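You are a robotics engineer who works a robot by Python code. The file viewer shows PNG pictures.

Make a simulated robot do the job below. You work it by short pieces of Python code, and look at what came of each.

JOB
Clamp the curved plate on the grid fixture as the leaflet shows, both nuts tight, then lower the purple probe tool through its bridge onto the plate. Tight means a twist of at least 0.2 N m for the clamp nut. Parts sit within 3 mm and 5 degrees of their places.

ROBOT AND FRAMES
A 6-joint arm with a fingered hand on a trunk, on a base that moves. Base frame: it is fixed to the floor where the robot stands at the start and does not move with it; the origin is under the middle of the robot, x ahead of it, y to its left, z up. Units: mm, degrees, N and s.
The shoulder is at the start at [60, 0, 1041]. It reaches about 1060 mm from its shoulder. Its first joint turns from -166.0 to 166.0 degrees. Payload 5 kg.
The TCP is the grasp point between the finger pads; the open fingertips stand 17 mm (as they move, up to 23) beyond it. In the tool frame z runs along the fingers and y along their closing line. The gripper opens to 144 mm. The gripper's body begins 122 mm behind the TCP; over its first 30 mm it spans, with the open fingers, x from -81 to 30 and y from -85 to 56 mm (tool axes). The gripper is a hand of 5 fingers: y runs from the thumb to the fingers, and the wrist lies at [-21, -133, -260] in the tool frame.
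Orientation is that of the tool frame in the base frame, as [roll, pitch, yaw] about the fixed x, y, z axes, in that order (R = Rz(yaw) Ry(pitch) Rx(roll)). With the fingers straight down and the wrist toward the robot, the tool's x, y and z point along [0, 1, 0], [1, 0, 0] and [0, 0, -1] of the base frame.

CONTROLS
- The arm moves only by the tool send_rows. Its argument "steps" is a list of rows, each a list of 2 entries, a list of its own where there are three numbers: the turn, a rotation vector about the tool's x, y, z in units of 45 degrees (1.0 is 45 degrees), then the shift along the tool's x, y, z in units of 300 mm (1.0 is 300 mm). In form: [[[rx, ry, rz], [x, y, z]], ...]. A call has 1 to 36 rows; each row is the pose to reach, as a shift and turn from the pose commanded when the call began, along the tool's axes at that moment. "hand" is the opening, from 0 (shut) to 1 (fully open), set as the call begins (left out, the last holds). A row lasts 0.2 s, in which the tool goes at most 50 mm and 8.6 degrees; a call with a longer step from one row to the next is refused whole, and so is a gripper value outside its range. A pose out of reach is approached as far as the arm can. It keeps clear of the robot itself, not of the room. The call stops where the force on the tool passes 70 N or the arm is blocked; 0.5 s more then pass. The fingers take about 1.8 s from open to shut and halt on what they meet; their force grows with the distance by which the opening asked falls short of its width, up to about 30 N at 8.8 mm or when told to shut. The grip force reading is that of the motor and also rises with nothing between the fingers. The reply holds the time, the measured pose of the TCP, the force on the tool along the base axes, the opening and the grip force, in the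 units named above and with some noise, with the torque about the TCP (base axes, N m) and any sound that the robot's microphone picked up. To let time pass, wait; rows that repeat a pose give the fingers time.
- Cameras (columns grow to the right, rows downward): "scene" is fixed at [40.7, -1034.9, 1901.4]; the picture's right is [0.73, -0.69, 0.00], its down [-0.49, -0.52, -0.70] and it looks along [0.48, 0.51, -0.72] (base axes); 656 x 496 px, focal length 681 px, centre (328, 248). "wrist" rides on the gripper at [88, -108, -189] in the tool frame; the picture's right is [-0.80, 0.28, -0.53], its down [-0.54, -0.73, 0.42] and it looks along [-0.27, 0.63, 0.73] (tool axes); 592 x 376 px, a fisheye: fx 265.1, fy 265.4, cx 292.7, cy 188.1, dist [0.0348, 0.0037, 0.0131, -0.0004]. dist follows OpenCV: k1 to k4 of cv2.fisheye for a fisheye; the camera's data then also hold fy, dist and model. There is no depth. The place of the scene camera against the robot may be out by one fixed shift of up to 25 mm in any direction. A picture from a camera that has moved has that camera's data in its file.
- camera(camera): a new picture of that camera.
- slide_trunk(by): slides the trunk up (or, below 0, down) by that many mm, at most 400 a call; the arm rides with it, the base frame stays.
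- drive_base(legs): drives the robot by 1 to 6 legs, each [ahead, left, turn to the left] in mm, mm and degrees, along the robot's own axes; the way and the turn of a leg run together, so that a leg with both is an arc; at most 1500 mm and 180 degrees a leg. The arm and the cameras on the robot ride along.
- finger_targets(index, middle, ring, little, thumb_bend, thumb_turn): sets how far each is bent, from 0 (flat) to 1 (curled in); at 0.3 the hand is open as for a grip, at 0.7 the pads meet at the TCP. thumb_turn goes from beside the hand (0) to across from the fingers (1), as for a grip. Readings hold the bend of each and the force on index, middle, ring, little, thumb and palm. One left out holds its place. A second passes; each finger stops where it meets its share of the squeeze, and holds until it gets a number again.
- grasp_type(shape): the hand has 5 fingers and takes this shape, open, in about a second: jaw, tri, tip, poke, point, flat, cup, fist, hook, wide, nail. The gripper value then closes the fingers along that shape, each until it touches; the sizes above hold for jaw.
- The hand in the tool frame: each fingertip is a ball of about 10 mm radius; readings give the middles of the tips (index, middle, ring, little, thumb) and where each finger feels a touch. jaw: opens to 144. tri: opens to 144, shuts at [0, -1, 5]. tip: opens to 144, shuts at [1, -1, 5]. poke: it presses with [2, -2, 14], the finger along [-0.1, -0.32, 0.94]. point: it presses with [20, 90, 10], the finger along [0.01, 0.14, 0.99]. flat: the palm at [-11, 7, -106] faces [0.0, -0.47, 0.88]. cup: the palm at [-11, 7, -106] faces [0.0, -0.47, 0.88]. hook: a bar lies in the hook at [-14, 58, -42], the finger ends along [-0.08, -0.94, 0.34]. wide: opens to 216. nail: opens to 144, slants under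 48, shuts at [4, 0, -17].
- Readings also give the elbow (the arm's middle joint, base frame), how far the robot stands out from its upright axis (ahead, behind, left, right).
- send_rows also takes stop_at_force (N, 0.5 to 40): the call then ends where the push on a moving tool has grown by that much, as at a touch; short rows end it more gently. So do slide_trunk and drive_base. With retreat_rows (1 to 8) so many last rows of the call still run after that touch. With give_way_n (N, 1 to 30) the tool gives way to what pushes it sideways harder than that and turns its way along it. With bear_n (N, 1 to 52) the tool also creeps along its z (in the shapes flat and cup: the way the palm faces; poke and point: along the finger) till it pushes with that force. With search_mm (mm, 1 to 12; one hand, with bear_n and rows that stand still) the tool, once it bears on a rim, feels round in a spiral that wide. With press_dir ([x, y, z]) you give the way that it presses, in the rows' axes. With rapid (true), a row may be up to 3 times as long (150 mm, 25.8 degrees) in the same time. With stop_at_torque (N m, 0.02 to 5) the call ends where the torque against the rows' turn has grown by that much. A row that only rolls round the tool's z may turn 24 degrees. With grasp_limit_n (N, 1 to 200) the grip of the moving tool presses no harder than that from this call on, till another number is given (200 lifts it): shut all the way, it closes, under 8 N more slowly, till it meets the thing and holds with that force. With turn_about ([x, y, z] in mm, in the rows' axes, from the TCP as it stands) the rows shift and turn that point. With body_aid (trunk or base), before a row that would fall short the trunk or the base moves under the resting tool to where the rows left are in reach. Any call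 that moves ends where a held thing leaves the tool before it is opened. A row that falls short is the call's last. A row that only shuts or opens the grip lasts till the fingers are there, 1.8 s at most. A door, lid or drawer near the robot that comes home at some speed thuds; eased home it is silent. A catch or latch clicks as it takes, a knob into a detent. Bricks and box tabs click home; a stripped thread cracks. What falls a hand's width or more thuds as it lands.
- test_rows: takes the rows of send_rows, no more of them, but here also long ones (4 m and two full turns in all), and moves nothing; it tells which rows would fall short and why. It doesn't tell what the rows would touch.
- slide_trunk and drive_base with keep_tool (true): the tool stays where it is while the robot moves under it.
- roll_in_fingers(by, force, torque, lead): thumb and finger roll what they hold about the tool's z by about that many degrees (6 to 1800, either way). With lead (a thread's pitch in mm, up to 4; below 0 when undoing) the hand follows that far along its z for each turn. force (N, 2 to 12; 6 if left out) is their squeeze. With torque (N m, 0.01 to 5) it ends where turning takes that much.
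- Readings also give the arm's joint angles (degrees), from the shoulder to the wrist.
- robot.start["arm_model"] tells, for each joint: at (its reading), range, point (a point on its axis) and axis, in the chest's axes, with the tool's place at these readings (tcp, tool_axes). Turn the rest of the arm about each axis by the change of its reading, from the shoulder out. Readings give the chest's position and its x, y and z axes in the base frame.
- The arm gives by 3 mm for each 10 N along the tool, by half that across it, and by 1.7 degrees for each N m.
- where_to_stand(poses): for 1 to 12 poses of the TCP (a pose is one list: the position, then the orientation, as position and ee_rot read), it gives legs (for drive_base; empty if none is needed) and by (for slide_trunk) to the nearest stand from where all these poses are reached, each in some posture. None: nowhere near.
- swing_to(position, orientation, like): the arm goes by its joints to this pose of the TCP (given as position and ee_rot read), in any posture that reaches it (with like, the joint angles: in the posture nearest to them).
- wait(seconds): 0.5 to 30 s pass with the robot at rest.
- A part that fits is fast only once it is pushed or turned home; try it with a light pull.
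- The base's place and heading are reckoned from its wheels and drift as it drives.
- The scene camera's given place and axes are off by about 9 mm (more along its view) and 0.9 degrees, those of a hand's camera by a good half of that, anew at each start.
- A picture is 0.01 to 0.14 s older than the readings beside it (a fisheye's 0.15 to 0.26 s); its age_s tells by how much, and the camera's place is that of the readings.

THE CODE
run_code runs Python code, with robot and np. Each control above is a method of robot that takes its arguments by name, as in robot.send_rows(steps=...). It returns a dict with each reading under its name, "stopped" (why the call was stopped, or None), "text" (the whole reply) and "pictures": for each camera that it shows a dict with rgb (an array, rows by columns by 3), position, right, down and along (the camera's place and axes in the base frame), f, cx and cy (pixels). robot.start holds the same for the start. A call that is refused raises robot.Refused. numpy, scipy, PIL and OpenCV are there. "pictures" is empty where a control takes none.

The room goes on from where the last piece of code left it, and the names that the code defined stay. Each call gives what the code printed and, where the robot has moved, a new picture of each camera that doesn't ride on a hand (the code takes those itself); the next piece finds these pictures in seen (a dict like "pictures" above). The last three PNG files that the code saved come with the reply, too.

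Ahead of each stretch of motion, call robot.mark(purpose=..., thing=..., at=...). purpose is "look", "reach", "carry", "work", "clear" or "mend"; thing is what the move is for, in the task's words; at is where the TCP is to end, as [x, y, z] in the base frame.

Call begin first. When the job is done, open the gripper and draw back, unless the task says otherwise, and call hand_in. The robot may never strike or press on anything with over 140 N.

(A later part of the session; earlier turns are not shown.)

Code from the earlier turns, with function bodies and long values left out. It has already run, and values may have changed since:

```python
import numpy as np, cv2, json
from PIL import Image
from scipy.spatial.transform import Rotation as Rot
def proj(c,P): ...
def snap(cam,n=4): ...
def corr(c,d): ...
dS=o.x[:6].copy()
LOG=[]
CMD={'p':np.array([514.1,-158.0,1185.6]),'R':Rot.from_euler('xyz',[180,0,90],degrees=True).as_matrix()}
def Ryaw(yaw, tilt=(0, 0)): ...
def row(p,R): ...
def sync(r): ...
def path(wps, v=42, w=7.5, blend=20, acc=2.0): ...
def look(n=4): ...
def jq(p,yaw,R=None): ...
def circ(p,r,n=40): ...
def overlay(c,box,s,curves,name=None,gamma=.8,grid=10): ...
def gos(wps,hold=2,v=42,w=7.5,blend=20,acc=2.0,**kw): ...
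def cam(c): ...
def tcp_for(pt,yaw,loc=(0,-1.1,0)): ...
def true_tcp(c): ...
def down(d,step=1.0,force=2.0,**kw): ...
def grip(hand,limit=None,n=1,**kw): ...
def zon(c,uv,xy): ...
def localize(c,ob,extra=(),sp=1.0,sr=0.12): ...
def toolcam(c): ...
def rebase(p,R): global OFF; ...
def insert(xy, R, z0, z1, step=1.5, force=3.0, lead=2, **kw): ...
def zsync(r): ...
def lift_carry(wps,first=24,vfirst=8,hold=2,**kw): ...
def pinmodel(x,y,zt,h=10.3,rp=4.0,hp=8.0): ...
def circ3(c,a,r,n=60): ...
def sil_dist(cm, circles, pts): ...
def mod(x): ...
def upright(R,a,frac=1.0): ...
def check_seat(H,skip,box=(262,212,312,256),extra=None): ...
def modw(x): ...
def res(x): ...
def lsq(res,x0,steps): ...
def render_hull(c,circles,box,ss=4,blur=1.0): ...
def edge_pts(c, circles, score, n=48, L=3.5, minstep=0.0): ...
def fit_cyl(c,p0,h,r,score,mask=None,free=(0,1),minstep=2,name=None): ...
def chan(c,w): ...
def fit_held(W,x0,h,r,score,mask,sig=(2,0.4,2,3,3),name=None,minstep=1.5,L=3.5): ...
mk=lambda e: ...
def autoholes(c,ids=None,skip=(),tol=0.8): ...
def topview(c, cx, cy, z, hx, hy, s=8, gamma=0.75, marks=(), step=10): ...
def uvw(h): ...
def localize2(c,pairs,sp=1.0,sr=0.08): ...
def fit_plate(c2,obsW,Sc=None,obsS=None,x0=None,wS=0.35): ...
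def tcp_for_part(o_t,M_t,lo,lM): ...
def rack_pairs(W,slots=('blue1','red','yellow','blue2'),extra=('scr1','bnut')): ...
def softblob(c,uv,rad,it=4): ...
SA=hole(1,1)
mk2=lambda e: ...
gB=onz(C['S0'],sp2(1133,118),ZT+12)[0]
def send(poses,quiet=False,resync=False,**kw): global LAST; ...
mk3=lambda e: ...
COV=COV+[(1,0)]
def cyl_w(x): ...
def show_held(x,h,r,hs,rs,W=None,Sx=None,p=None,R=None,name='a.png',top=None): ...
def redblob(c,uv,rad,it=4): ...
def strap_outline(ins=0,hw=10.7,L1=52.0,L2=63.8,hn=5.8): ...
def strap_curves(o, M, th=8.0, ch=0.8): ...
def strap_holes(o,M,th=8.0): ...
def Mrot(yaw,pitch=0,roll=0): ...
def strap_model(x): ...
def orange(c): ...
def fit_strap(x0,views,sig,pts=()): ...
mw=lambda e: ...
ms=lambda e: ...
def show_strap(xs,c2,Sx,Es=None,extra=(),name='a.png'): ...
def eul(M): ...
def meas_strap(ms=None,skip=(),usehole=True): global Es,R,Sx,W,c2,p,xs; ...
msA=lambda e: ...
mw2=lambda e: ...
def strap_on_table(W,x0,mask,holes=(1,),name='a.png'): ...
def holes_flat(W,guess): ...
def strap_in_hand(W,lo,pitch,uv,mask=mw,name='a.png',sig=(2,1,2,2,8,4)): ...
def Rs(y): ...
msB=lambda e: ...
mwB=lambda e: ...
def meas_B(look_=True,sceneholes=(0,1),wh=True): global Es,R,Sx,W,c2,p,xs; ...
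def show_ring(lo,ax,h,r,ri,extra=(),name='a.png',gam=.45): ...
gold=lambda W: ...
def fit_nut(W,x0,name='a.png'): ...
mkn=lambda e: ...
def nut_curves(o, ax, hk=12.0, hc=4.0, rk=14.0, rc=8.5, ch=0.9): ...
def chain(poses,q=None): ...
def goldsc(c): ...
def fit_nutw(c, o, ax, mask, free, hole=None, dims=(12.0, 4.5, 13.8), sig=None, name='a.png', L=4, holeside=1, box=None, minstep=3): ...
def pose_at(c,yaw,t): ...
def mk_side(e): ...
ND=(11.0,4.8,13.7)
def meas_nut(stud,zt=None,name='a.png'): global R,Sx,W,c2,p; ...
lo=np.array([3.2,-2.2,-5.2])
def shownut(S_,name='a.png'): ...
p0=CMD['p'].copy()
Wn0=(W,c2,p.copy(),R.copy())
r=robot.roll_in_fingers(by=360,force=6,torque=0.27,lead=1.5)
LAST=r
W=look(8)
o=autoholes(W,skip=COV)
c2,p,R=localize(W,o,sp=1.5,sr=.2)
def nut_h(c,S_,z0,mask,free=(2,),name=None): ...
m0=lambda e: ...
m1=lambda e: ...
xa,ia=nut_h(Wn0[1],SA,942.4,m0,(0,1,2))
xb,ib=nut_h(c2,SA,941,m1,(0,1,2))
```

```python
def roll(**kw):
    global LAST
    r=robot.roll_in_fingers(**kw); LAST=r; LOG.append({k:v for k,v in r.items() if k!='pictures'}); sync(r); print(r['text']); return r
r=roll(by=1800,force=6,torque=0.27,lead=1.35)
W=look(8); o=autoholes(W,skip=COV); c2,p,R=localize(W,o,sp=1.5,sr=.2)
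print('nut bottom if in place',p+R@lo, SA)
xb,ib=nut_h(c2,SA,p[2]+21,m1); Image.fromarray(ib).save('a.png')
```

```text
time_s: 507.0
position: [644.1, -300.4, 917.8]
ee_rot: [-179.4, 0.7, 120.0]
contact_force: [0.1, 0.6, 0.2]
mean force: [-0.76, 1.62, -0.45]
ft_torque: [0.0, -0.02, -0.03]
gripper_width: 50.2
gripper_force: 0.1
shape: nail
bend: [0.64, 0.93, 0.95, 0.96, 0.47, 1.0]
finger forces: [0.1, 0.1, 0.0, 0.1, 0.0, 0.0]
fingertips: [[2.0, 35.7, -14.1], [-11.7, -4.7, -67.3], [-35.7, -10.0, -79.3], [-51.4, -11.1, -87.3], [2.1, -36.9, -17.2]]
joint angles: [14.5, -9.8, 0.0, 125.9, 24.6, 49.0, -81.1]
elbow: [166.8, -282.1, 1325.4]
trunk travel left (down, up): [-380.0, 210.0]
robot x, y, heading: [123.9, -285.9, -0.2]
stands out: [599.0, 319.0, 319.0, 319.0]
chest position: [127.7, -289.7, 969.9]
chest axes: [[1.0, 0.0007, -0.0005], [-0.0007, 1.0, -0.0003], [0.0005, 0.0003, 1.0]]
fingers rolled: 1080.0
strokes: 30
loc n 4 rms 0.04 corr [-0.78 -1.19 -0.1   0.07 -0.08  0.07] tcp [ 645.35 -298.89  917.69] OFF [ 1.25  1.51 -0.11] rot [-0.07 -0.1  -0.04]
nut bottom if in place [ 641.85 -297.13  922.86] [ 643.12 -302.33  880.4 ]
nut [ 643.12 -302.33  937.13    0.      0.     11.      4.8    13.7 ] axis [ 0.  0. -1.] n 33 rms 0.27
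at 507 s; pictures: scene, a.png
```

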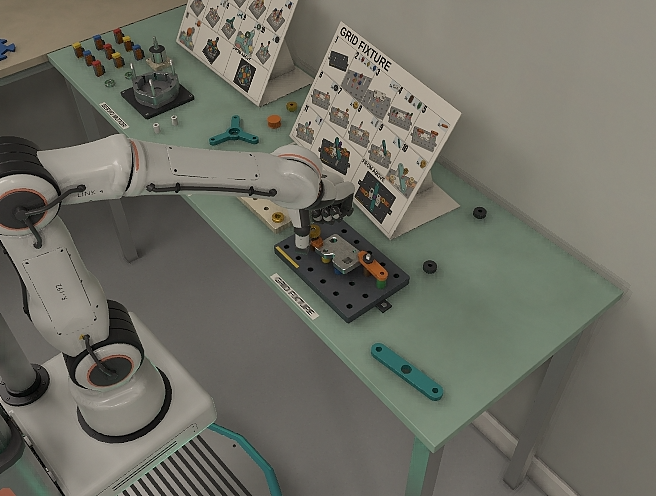

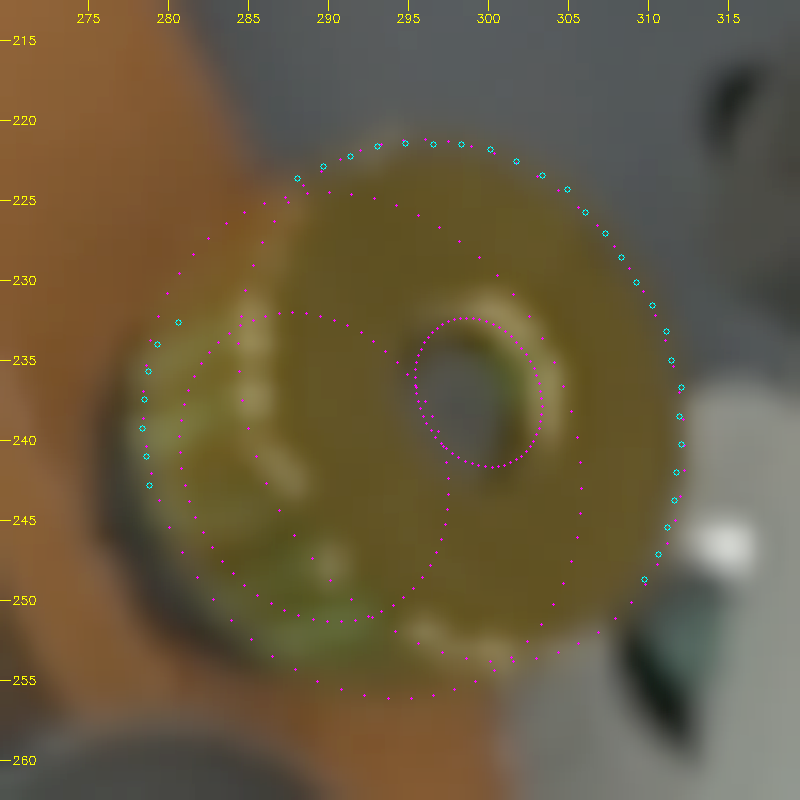

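```python
print({k:v for k,v in r.items() if k not in('text','pictures')})
Image.fromarray(W['rgb']).resize((1184,752),Image.LANCZOS).save('w.png')
Sx=corr(snap('scene',8),dS)
u=proj(Sx,SA+[10,-50,30])[0].astype(int)
Image.fromarray(overlay(Sx,(u[0]-60,u[1]-45,u[0]+60,u[1]+45),10,[],None,.6,10)).save('s.png')
print(R.T@(np.array([SA[0],SA[1],937.1])-p))
```

```text
{'stopped': None, 'time_s': 507.0, 'position': [644.1, -300.4, 917.8], 'ee_rot': [-179.4, 0.7, 120.0], 'contact_force': [0.1, 0.6, 0.2], 'mean force': [-0.76, 1.62, -0.45], 'ft_torque': [0.0, -0.02, -0.03], 'gripper_width': 50.2, 'gripper_force': 0.1, 'shape': 'nail', 'bend': [0.64, 0.93, 0.95, 0.96, 0.47, 1.0], 'finger forces': [0.1, 0.1, 0.0, 0.1, 0.0, 0.0], 'fingertips': [[2.0, 35.7, -14.1], [-11.7, -4.7, -67.3], [-35.7, -10.0, -79.3], [-51.4, -11.1, -87.3], [2.1, -36.9, -17.2]], 'joint angles': [14.5, -9.8, 0.0, 125.9, 24.6, 49.0, -81.1], 'elbow': [166.8, -282.1, 1325.4], 'trunk travel left (down, up)': [-380.0, 210.0], 'robot x, y, heading': [123.9, -285.9, -0.2], 'stands out': [599.0, 319.0, 319.0, 319.0], 'chest position': [127.7, -289.7, 969.9], 'chest axes': [[1.0, 0.0007, -0.0005], [-0.0007, 1.0, -0.0003], [0.0005, 0.0003, 1.0]], 'fingers rolled': 1080.0, 'strokes': 30}
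[ -2.14  -3.84 -19.35]
at 507 s; pictures: w.png, s.png
```

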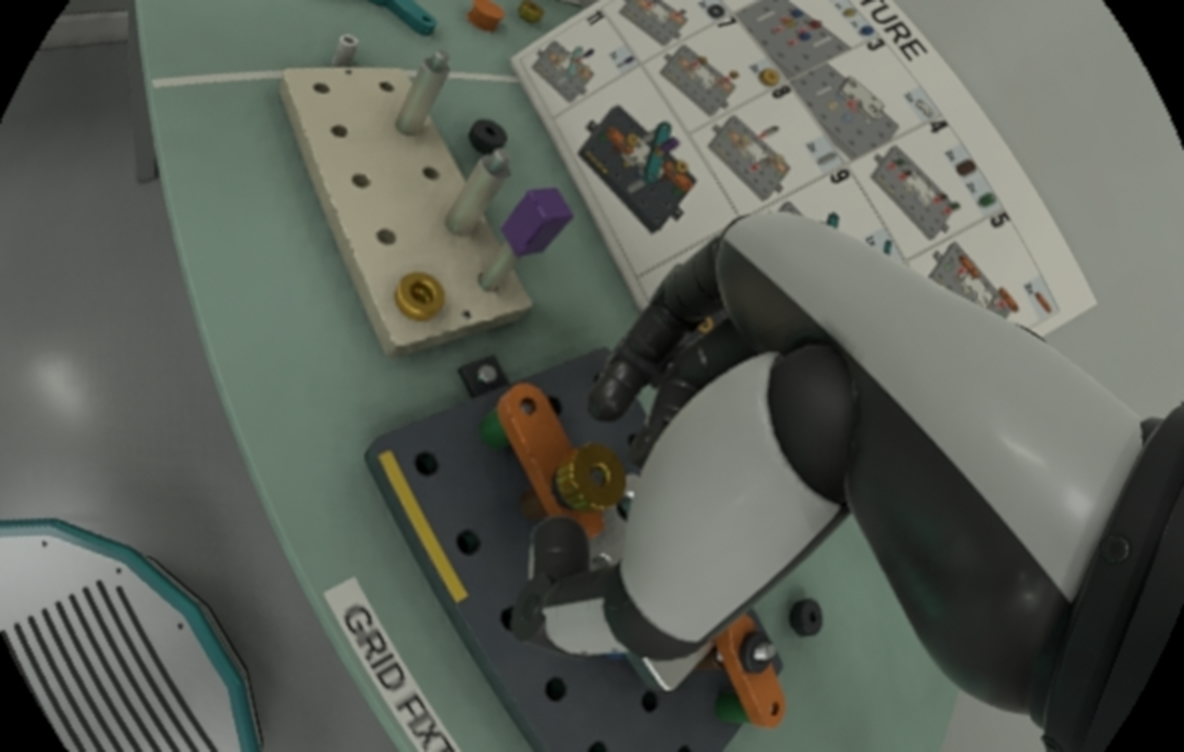

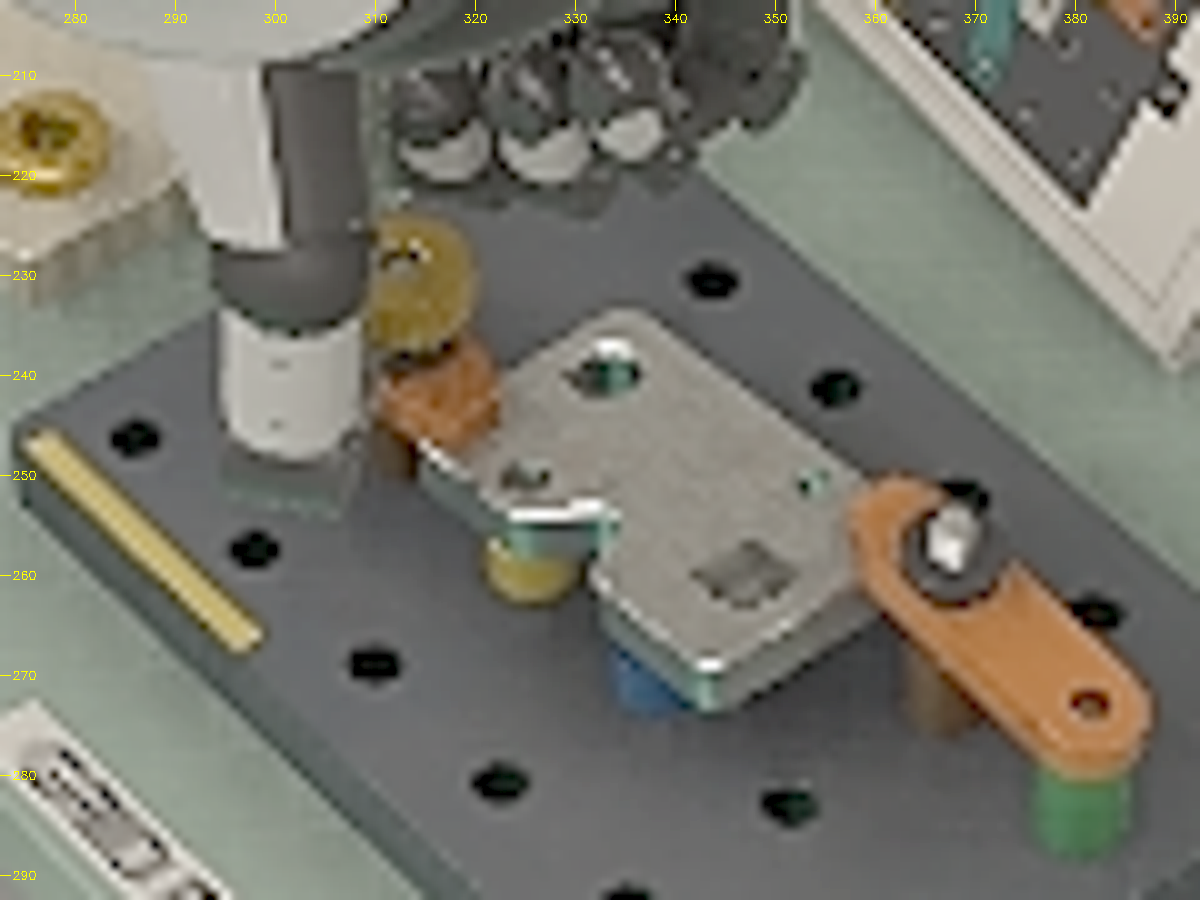

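```python
rebase(p,R); ln=np.array([3.3,-2.2,0])
def nutpose(S_,yaw,z): Rr=Ryaw(yaw); q=np.array([S_[0],S_[1],z])-Rr@ln; return (q,Rr)
tp=nutpose(SA,165,915.8)
print(chain([tp,nutpose(SA,110,915.8)]))
robot.mark(purpose='work',thing='first clamp nut',at=[float(v) for v in tp[0]])
r=gos([tp],hold=2,hand=0.29); print(r['text'])
W=look(8); o=autoholes(W,skip=COV); c2,p,R=localize(W,o,sp=1.5,sr=.2)
print('nut in tool',R.T@(np.array([SA[0],SA[1],937.1])-p))
xb,ib=nut_h(c2,SA,937,m1); Image.fromarray(ib).save('a.png')
Image.fromarray(W['rgb']).resize((1184,752),Image.LANCZOS).save('w.png')
```

```text
[(array([  18.,    7.,  109.,   15.,   85., -133.]), np.float64(0.0)), (array([ 13., -12., 128.,  23.,  42., -67.]), np.float64(0.0))]
{'stopped': None, 'time_s': 509.1, 'position': [646.8, -302.2, 915.8], 'ee_rot': [179.7, 0.3, 164.6], 'contact_force': [-0.9, 1.1, 0.0], 'ft_torque': [-0.04, -0.01, -0.01], 'gripper_width': 41.7, 'gripper_force': 0.1, 'finger forces': [0.0, 0.1, 0.0, 0.0, 0.1, 0.0], 'joint angles': [18.5, 6.5, 0.0, 108.9, 15.0, 84.9, -133.0]}
time_s: 509.1
position: [646.8, -302.2, 915.8]
ee_rot: [179.7, 0.3, 164.6]
contact_force: [-0.9, 1.1, 0.0]
mean force: [-0.02, 0.19, -0.01]
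ft_torque: [-0.04, -0.01, -0.01]
gripper_width: 41.7
gripper_force: 0.1
shape: nail
bend: [0.7, 0.93, 0.95, 0.96, 0.48, 1.0]
finger forces: [0.0, 0.1, 0.0, 0.0, 0.1, 0.0]
fingertips: [[1.8, 30.7, -15.8], [-13.1, -4.5, -67.1], [-34.9, -10.7, -77.0], [-51.5, -10.8, -86.7], [2.1, -31.9, -18.7]]
joint angles: [18.5, 6.5, 0.0, 108.9, 15.0, 84.9, -133.0]
elbow: [262.7, -317.0, 1318.7]
joints allow a turn about the tool's z of: [60.0, -40.0]
trunk travel left (down, up): [-380.0, 210.0]
robot x, y, heading: [123.9, -286.0, -0.2]
stands out: [613.0, 319.0, 319.0, 319.0]
chest position: [128.0, -289.8, 969.9]
chest axes: [[1.0, 0.0006, -0.0008], [-0.0006, 1.0, -0.0002], [0.0008, 0.0002, 1.0]]
loc n 5 rms 0.06 corr [ 0.37 -0.81  1.43  0.16  0.05 -0.23] tcp [ 647.4  -299.93  916.03] OFF [0.52 1.13 0.23] rot [-0.35 -0.37  0.17]
nut in tool [  3.37  -3.31 -21.11]
nut [ 643.12 -302.33  937.4     0.      0.     11.      4.8    13.7 ] axis [ 0.  0. -1.] n 29 rms 0.19
at 509 s; pictures: scene, a.png, w.png
```

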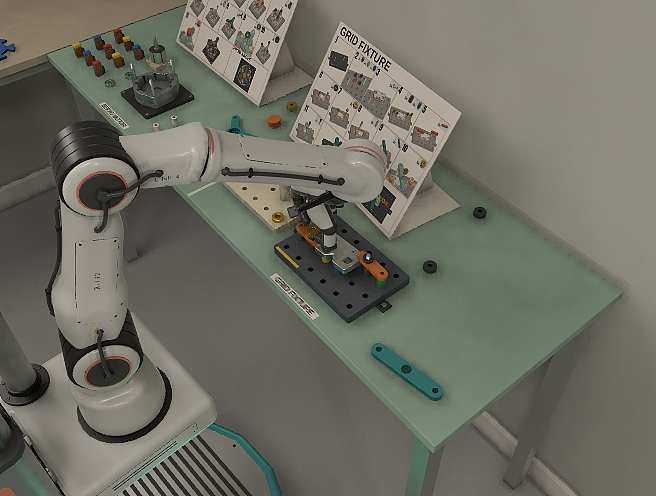

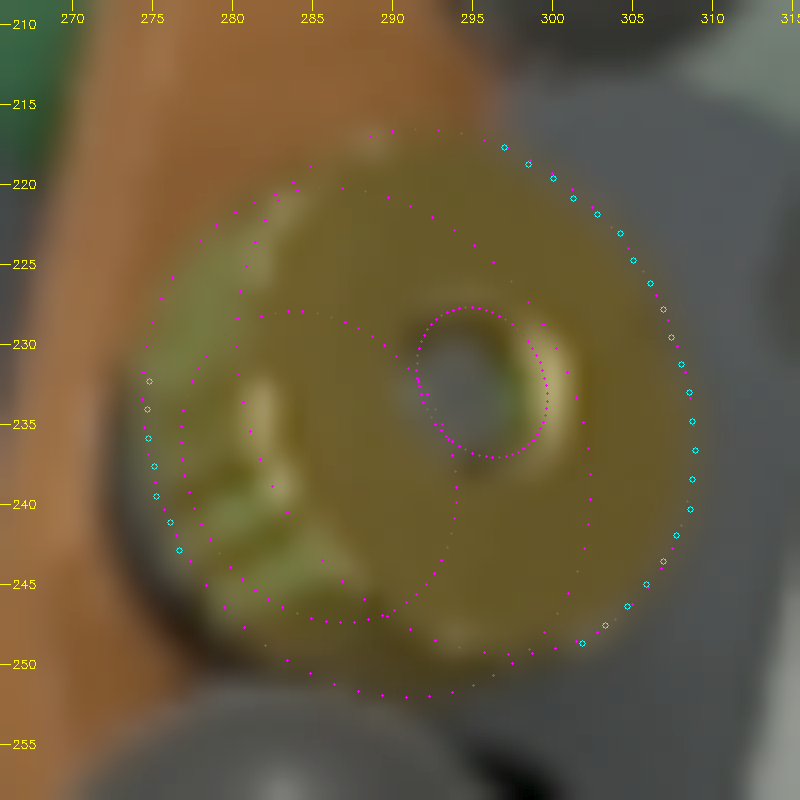

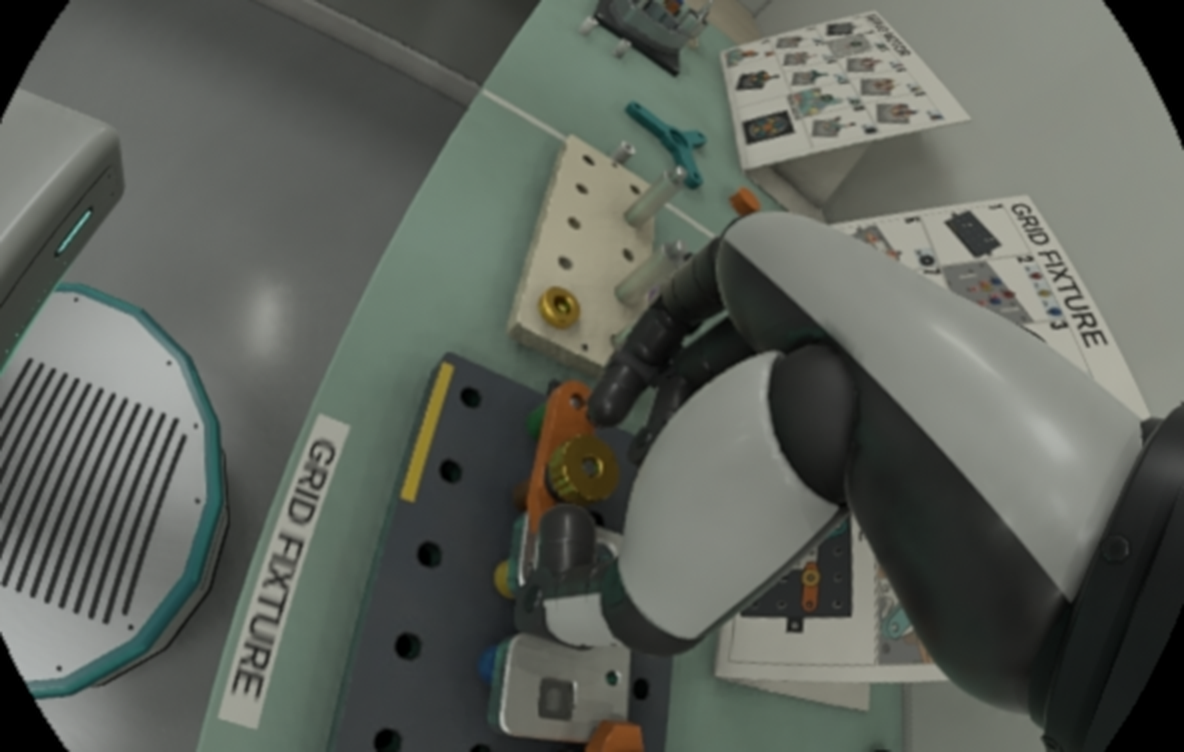

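```python
rebase(p,R)
q0=(p+R@np.array([0,-0.9,0]),R)
r=send([q0]*2,hand=0.0,grasp_limit_n=22); print(r['text'])
def twist(S_,deg,step=3.0,tq=0.28,**kw):
    p0,R0=CMD['p'].copy(),CMD['R'].copy(); c=np.array([S_[0],S_[1],p0[2]]); ps=[]
    for i in range(1,int(round(deg/step))+1):
        Q=Rot.from_euler('z',-step*i,degrees=True).as_matrix(); ps.append((c+Q@(p0-c)-[0,0,1.4*step*i/360],Q@R0))
    r=send(ps,stop_at_torque=tq,quiet=True,**kw); print(r['text']); return r
t0=r['ft_torque']
```

```text
{'stopped': None, 'time_s': 511.0, 'position': [645.5, -303.2, 915.8], 'ee_rot': [179.7, 0.3, 164.5], 'contact_force': [0.1, 1.0, 0.2], 'ft_torque': [0.02, -0.03, -0.01], 'gripper_width': 20.6, 'gripper_force': 21.5, 'finger forces': [19.8, 0.0, 0.0, 0.1, 18.5, 0.1], 'joint angles': [18.6, 6.5, 0.0, 109.1, 15.0, 84.9, -133.1]}
time_s: 511.0
position: [645.5, -303.2, 915.8]
ee_rot: [179.7, 0.3, 164.5]
contact_force: [0.1, 1.0, 0.2]
ft_torque: [0.02, -0.03, -0.01]
gripper_width: 20.6
gripper_force: 21.5
shape: nail
bend: [0.73, 0.98, 1.0, 1.0, 0.48, 1.0]
finger forces: [19.8, 0.0, 0.0, 0.1, 18.5, 0.1]
fingertips: [[3.5, 18.8, -16.4], [-12.3, -4.6, -78.0], [-34.8, -8.2, -88.2], [-50.6, -8.8, -96.0], [3.0, -23.0, -17.6]]
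touch: [[2.4, 11.5, -16.0], -, -, -, [2.8, -15.0, -18.4]]
joint angles: [18.6, 6.5, 0.0, 109.1, 15.0, 84.9, -133.1]
elbow: [262.7, -317.0, 1318.7]
joints allow a turn about the tool's z of: [60.0, -40.0]
trunk travel left (down, up): [-380.0, 210.0]
robot x, y, heading: [123.9, -285.9, -0.2]
stands out: [612.0, 319.0, 319.0, 319.0]
chest position: [128.1, -289.7, 969.8]
chest axes: [[1.0, 0.0006, -0.0008], [-0.0006, 1.0, -0.0002], [0.0008, 0.0002, 1.0]]
at 511 s; pictures: scene
```

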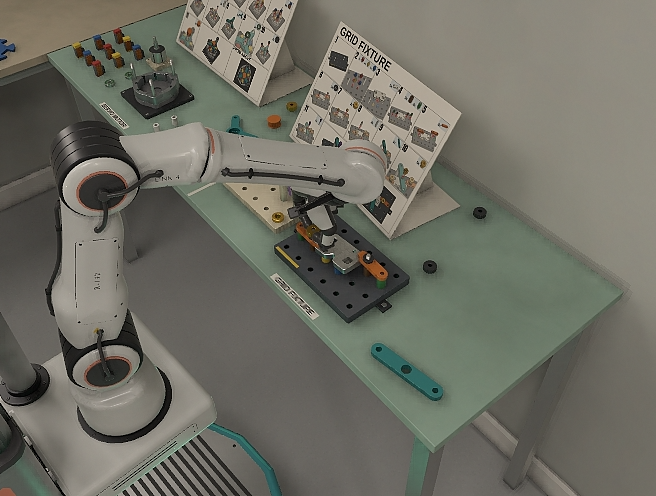

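```python
Wt0=look(8)
r=twist(SA,54,3.0,0.28)
Wt1=look(8)
print('torques',[a['ft_torque'] for a in Wt1['all']] if 'ft_torque' in Wt1['all'][0] else None)
A=overlay(Wt0,(265,205,325,265),12,[],None,.6,5);B=overlay(Wt1,(265,205,325,265),12,[],None,.6,5)
Image.fromarray(np.hstack([A,B])).save('a.png')
```

```text
time_s: 514.0
position: [646.4, -305.0, 916.8]
ee_rot: [179.9, -0.1, 136.3]
contact_force: [0.4, 3.0, -0.7]
ft_torque: [-0.01, -0.04, 0.25]
gripper_width: 20.2
gripper_force: 22.6
shape: nail
bend: [0.73, 1.0, 1.0, 1.0, 0.48, 1.0]
finger forces: [23.2, 0.0, 0.0, 0.0, 20.1, 0.1]
fingertips: [[5.1, 18.9, -15.7], [-12.1, -2.8, -82.7], [-35.7, -6.0, -92.8], [-51.7, -8.0, -99.6], [-0.1, -23.3, -17.5]]
touch: [[3.7, 13.2, -16.6], -, -, -, [2.4, -14.6, -17.6]]
joint angles: [18.4, -3.3, 0.0, 120.1, 25.2, 63.2, -104.7]
elbow: [205.2, -297.4, 1323.8]
joints allow a turn about the tool's z of: [40.0, -70.0]
trunk travel left (down, up): [-380.0, 210.0]
robot x, y, heading: [123.9, -286.0, -0.2]
stands out: [606.0, 319.0, 319.0, 319.0]
chest position: [127.9, -289.6, 969.8]
chest axes: [[1.0, 0.0006, -0.0007], [-0.0006, 1.0, -0.0004], [0.0007, 0.0004, 1.0]]
stopped in row 11: the torque grew by the amount asked; the commanded pose is now the measured one
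torques None
at 514 s; pictures: scene, a.png
```

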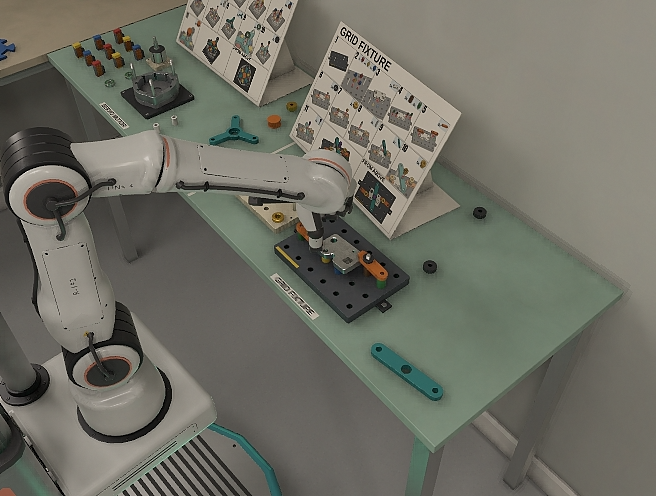

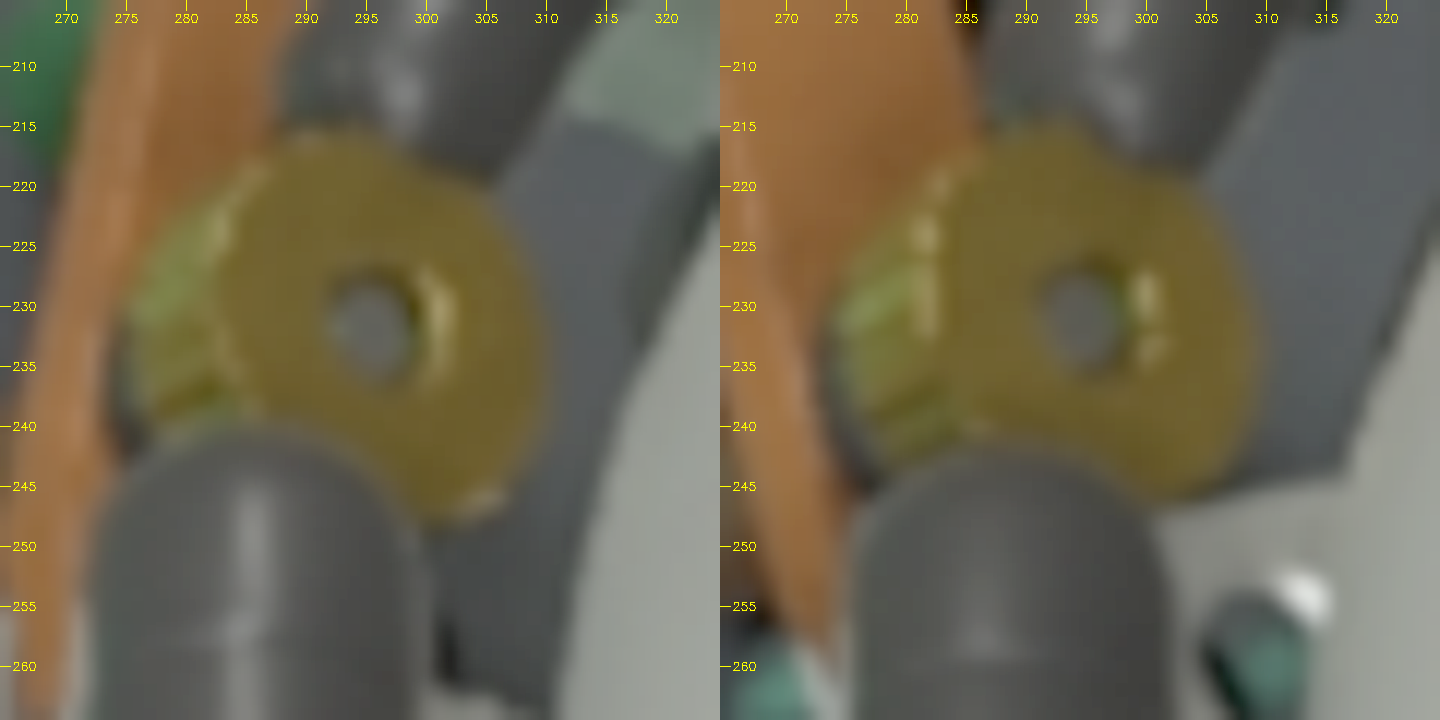

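```python
o=autoholes(Wt1,skip=COV); c2,p,R=localize(Wt1,o,sp=1.5,sr=.2); rebase(p,R)
r=twist(SA,10,2.0,0.10)
```

```text
loc n 5 rms 0.02 corr [-0.39 -1.09  1.1   0.12 -0.01  0.07] tcp [ 647.26 -303.56  915.35] OFF [ 0.86  1.44 -1.45] rot [-0.02 -0.08 -0.09]
time_s: 515.2
position: [644.8, -303.3, 913.9]
ee_rot: [179.9, 0.0, 126.5]
contact_force: [-3.0, 9.1, 0.8]
ft_torque: [-0.08, -0.1, 0.1]
gripper_width: 20.1
gripper_force: 22.1
shape: nail
bend: [0.73, 1.0, 1.0, 1.0, 0.49, 1.0]
finger forces: [22.1, 0.1, 0.0, 0.0, 16.2, 0.1]
fingertips: [[5.5, 17.8, -15.6], [-12.1, -2.8, -82.7], [-35.7, -6.0, -92.8], [-51.7, -8.0, -99.6], [7.1, -21.0, -18.9]]
touch: [[2.2, 11.5, -15.7], -, -, -, [4.4, -14.3, -19.2]]
joint angles: [17.1, -7.0, 0.0, 124.0, 26.9, 55.1, -92.8]
elbow: [183.7, -289.2, 1327.4]
joints allow a turn about the tool's z of: [30.0, -80.0]
trunk travel left (down, up): [-380.0, 210.0]
robot x, y, heading: [123.8, -285.9, -0.2]
stands out: [596.0, 319.0, 319.0, 319.0]
chest position: [126.9, -289.5, 969.6]
chest axes: [[1.0, 0.0008, -0.0002], [-0.0008, 1.0, -0.0009], [0.0002, 0.0009, 1.0]]
at 515 s; pictures: scene
```

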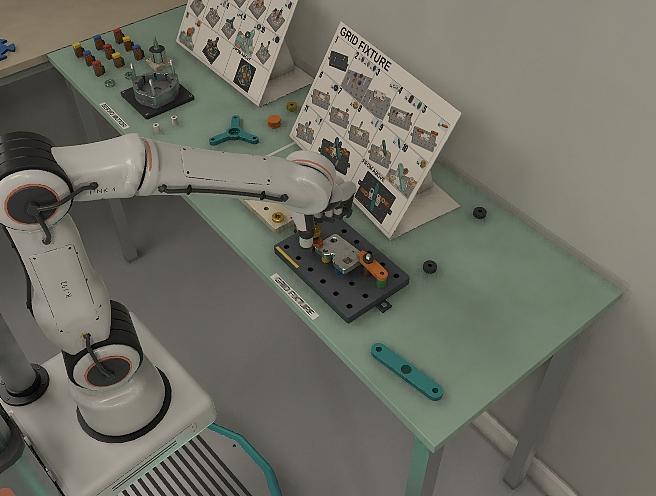

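```python
W=look(8); o=autoholes(W,skip=COV); c2,p,R=localize(W,o,sp=1.5,sr=.2); print('nut in tool',R.T@(np.array([SA[0],SA[1],937.1])-p)); rebase(p,R)
tp=nutpose(SA,163,915.6); tp=(tp[0]+[-0.3,-0.8,0],tp[1])
ps=[(p,R)]*2+path([tp]); ps+=[ps[-1]]*2
r=send(ps,hand=0.29)
W=look(8); o=autoholes(W,skip=COV); c2,p,R=localize(W,o,sp=1.5,sr=.2)
print('nut in tool',R.T@(np.array([SA[0],SA[1],937.1])-p))
xb,ib=nut_h(c2,SA,937,m1); Image.fromarray(ib).save('a.png')
```

```text
loc n 4 rms 0.20 corr [-1.5  -2.12 -3.09 -0.28  0.12 -1.22] tcp [ 644.44 -302.58  917.83] OFF [-2.55  1.68  2.53] rot [ 0.54 -0.85 -0.86]
nut in tool [  0.72  -1.04 -19.27]
{'stopped': None, 'time_s': 519.9, 'position': [649.0, -305.3, 914.4], 'ee_rot': [178.9, -0.4, 161.8], 'contact_force': [0.0, 0.5, -0.1], 'ft_torque': [-0.01, -0.02, 0.01], 'gripper_width': 41.6, 'gripper_force': 0.1, 'finger forces': [0.0, 0.1, 0.0, 0.0, 0.0, 0.1], 'joint angles': [19.3, 6.6, 0.0, 109.4, 16.6, 83.8, -131.5]}
loc n 5 rms 0.04 corr [-0.35 -2.31  0.38  0.19  0.03 -0.19] tcp [ 649.28 -302.1   913.61] OFF [ 2.66 -0.11 -1.99] rot [-1.13  0.36  0.97]
nut in tool [  5.94  -1.66 -23.49]
nut [ 643.12 -302.33  937.52    0.      0.     11.      4.8    13.7 ] axis [ 0.  0. -1.] n 34 rms 0.40
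at 520 s; pictures: scene, a.png
```

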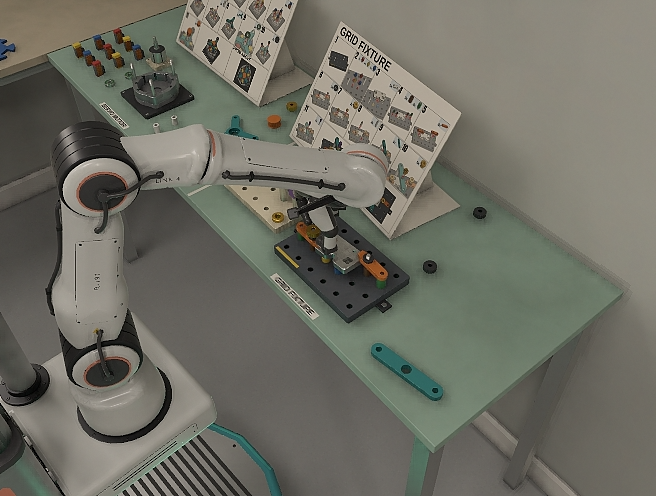

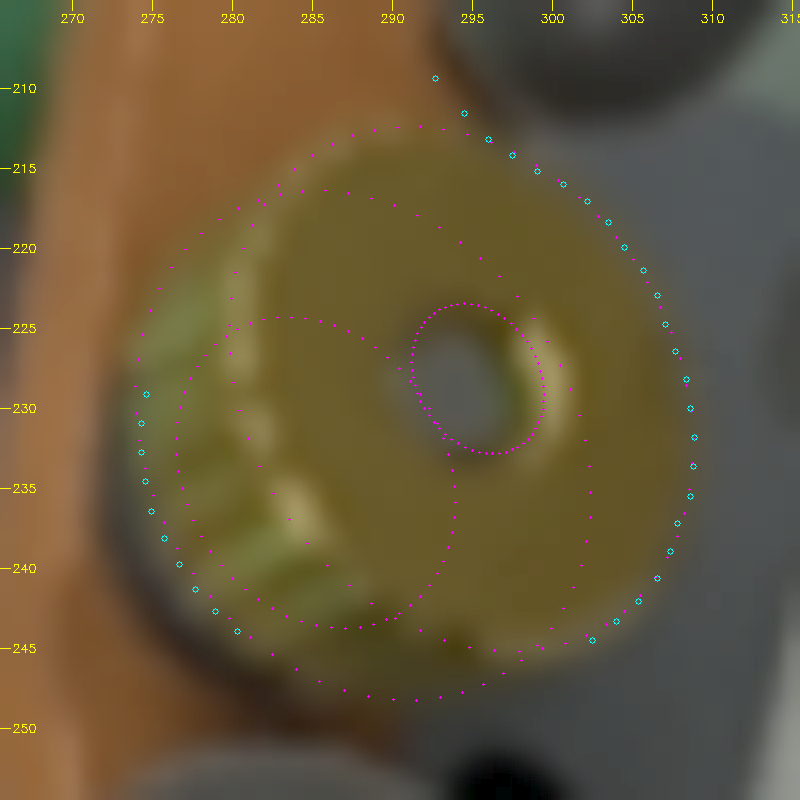

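```python
rebase(p,R)
tp=nutpose(SA,161,915.2); tp=(p+(tp[0]-p)*np.array([.85,.85,1]),tp[1])
r=send([((p+tp[0])/2,tp[1]),tp,tp])
r=send([tp]*2,hand=0.0,grasp_limit_n=30); print(r['text'])
W=look(8); o=autoholes(W,skip=COV); c2,p,R=localize(W,o,sp=1.5,sr=.2)
print('nut in tool',R.T@(np.array([SA[0],SA[1],937.1])-p))
```

```text
{'stopped': None, 'time_s': 520.8, 'position': [645.8, -305.5, 915.6], 'ee_rot': [-179.7, -0.1, 160.7], 'contact_force': [0.0, -0.3, 0.1], 'ft_torque': [-0.01, -0.02, -0.02], 'gripper_width': 41.6, 'gripper_force': 0.2, 'finger forces': [0.0, 0.0, 0.0, 0.1, 0.1, 0.1], 'joint angles': [18.7, 5.3, 0.0, 110.3, 16.1, 82.1, -129.1]}
{'stopped': None, 'time_s': 522.7, 'position': [645.6, -304.6, 914.8], 'ee_rot': [-179.7, -0.1, 160.7], 'contact_force': [0.1, 2.3, 0.4], 'ft_torque': [0.02, 0.0, 0.03], 'gripper_width': 21.1, 'gripper_force': 29.7, 'finger forces': [26.3, 0.0, 0.0, 0.0, 24.6, 0.1], 'joint angles': [18.7, 5.3, 0.0, 110.4, 16.2, 82.0, -129.1]}
time_s: 522.7
position: [645.6, -304.6, 914.8]
ee_rot: [-179.7, -0.1, 160.7]
contact_force: [0.1, 2.3, 0.4]
mean force: [-0.17, 1.03, -0.01]
ft_torque: [0.02, 0.0, 0.03]
gripper_width: 21.1
gripper_force: 29.7
shape: nail
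bend: [0.73, 0.98, 0.99, 1.0, 0.49, 1.0]
finger forces: [26.3, 0.0, 0.0, 0.0, 24.6, 0.1]
fingertips: [[4.2, 19.2, -16.6], [-12.3, -5.4, -78.2], [-35.3, -9.9, -87.8], [-51.1, -10.3, -95.5], [3.8, -22.2, -19.1]]
touch: [[1.3, 13.5, -16.7], -, -, -, [2.1, -13.6, -19.2]]
joint angles: [18.7, 5.3, 0.0, 110.4, 16.2, 82.0, -129.1]
elbow: [254.5, -315.2, 1320.4]
joints allow a turn about the tool's z of: [60.0, -40.0]
trunk travel left (down, up): [-380.0, 210.0]
robot x, y, heading: [123.9, -285.9, -0.2]
stands out: [613.0, 319.0, 319.0, 319.0]
chest position: [127.7, -289.0, 970.8]
chest axes: [[1.0, 0.0007, -0.0008], [-0.0007, 1.0, -0.0003], [0.0008, 0.0003, 1.0]]
loc n 5 rms 0.05 corr [-0.5  -0.44  0.75  0.17 -0.05 -0.11] tcp [ 646.4  -301.78  914.58] OFF [-0.91 -0.34 -0.62] rot [ 0.23 -0.09  0.09]
nut in tool [  2.88  -1.68 -22.52]
at 523 s; pictures: scene
```

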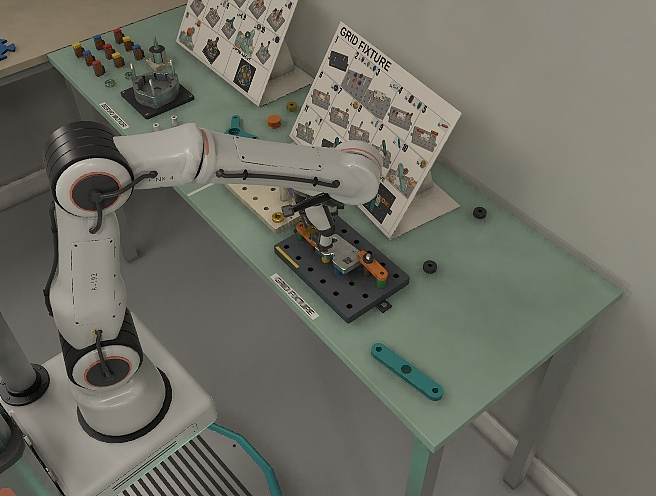

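```python
rebase(p,R)
r=twist(SA,33,3.0,0.34)
```

```text
time_s: 525.5
position: [646.0, -305.4, 914.1]
ee_rot: [-179.6, -0.2, 135.9]
contact_force: [0.3, 1.9, -0.4]
ft_torque: [0.0, 0.01, 0.32]
gripper_width: 20.4
gripper_force: 29.8
shape: nail
bend: [0.73, 1.0, 1.0, 1.0, 0.48, 1.0]
finger forces: [30.9, 0.1, 0.0, 0.0, 28.7, 0.0]
fingertips: [[4.5, 18.5, -17.0], [-12.3, -2.8, -82.8], [-36.0, -6.8, -92.7], [-51.6, -7.3, -100.5], [-1.0, -22.0, -18.2]]
touch: [[2.4, 13.0, -17.0], -, -, -, [0.5, -13.7, -18.4]]
joint angles: [18.3, -3.4, 0.0, 120.1, 24.9, 62.9, -103.6]
elbow: [205.5, -298.4, 1324.1]
joints allow a turn about the tool's z of: [30.0, -70.0]
trunk travel left (down, up): [-380.0, 210.0]
robot x, y, heading: [123.9, -285.9, -0.2]
stands out: [606.0, 319.0, 319.0, 319.0]
chest position: [127.6, -289.0, 970.8]
chest axes: [[1.0, 0.0006, -0.0007], [-0.0006, 1.0, -0.0004], [0.0007, 0.0004, 1.0]]
stopped in row 10: the torque grew by the amount asked; the commanded pose is now the measured one
at 525 s; pictures: scene
```

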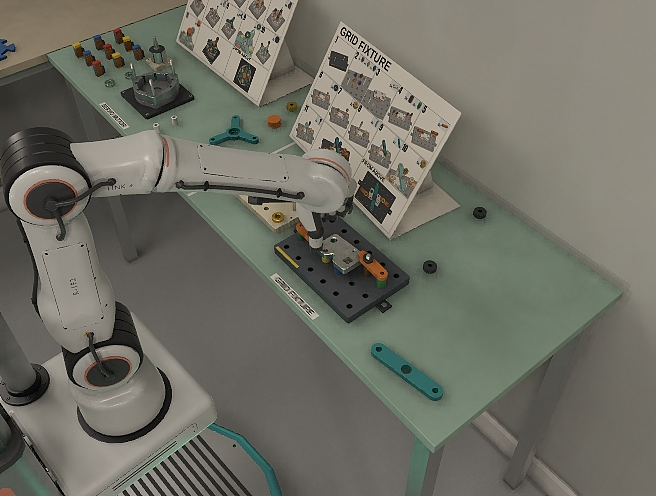

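```python
W=look(8); o=autoholes(W,skip=COV); c2,p,R=localize(W,o,sp=1.5,sr=.2); rebase(p,R)
print(gB)
for yaw in (85,95,105,115):
    wps=[(np.array([p[0],p[1],975]),R),(np.array([700,-100,1000]),Ryaw(115)),(np.array([810,122,990]),Ryaw(yaw)),(tcp_for([gB[0],gB[1],915],yaw,(3.3,-2.2,0)),Ryaw(yaw)),(tcp_for([gB[0],gB[1],855],yaw,(3.3,-2.2,0)),Ryaw(yaw))]
    print(yaw,chain(wps)[-3:])
    t=robot.test_rows(steps=[row(*q) for q in wps]); print(t['text'][:400])
Sx=corr(snap('scene',8),dS)
u=proj(Sx,np.array([gB[0],gB[1],870]))[0].astype(int)
Image.fromarray(overlay(Sx,(u[0]-70,u[1]-50,u[0]+70,u[1]+50),9,[circ(np.array([gB[0],gB[1],877.2]),13.7)],None,.6,10)).save('s.png')
```

```text
loc n 6 rms 0.15 corr [ 0.3  -2.51  0.99 -0.24 -0.13  0.15] tcp [ 647.21 -303.68  914.09] OFF [ 1.21  1.72 -0.01] rot [0.22 0.07 0.15]
[944.08 118.09 875.3 ]
85 [(array([-40.,  32.,  63., -49.,  70.,  34.]), np.float64(0.0)), (array([-32.,  65.,  19., -46.,  80.,  18.]), np.float64(0.0)), (array([-32.,  60.,  35., -44.,  67.,  28.]), np.float64(0.0))]
every row is in reach
fingertips at the last pose, as now bent (base frame): [[968.0, 113.0, 875.0], [945.0, 98.0, 941.0], [938.0, 74.0, 951.0], [936.0, 58.0, 958.0], [927.0, 111.0, 876.0]]
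95 [(array([-38.,  30.,  67., -41.,  63.,  25.]), np.float64(0.0)), (array([-31.,  58.,  30., -37.,  69.,  11.]), np.float64(0.0)), (array([-31.,  57.,  40., -36.,  59.,  18.]), np.float64(0.0))]
every row is in reach
fingertips at the last pose, as now bent (base frame): [[968.0, 117.0, 875.0], [947.0, 98.0, 941.0], [945.0, 73.0, 951.0], [945.0, 57.0, 958.0], [928.0, 107.0, 876.0]]
105 [(array([-36.,  28.,  69., -32.,  57.,  13.]), np.float64(0.0)), (array([-29.,  57.,  33., -28.,  64.,  -0.]), np.float64(0.0)), (array([-29.,  56.,  42., -26.,  54.,   5.]), np.float64(0.0))]
every row is in reach
fingertips at the last pose, as now bent (base frame): [[967.0, 120.0, 875.0], [950.0, 98.0, 941.0], [952.0, 74.0, 951.0], [955.0, 58.0, 958.0], [929.0, 104.0, 876.0]]
115 [(array([-33.,  28.,  70., -21.,  54.,  -3.]), np.float64(0.0)), (array([-27.,  57.,  32., -19.,  63., -14.]), np.float64(0.0)), (array([-27.,  56.,  42., -16.,  52., -11.]), np.float64(0.0))]
every row is in reach
fingertips at the last pose, as now bent (base frame): [[966.0, 123.0, 875.0], [952.0, 99.0, 941.0], [959.0, 75.0, 951.0], [964.0, 60.0, 958.0], [931.0, 101.0, 876.0]]
at 525 s; pictures: scene, s.png
```

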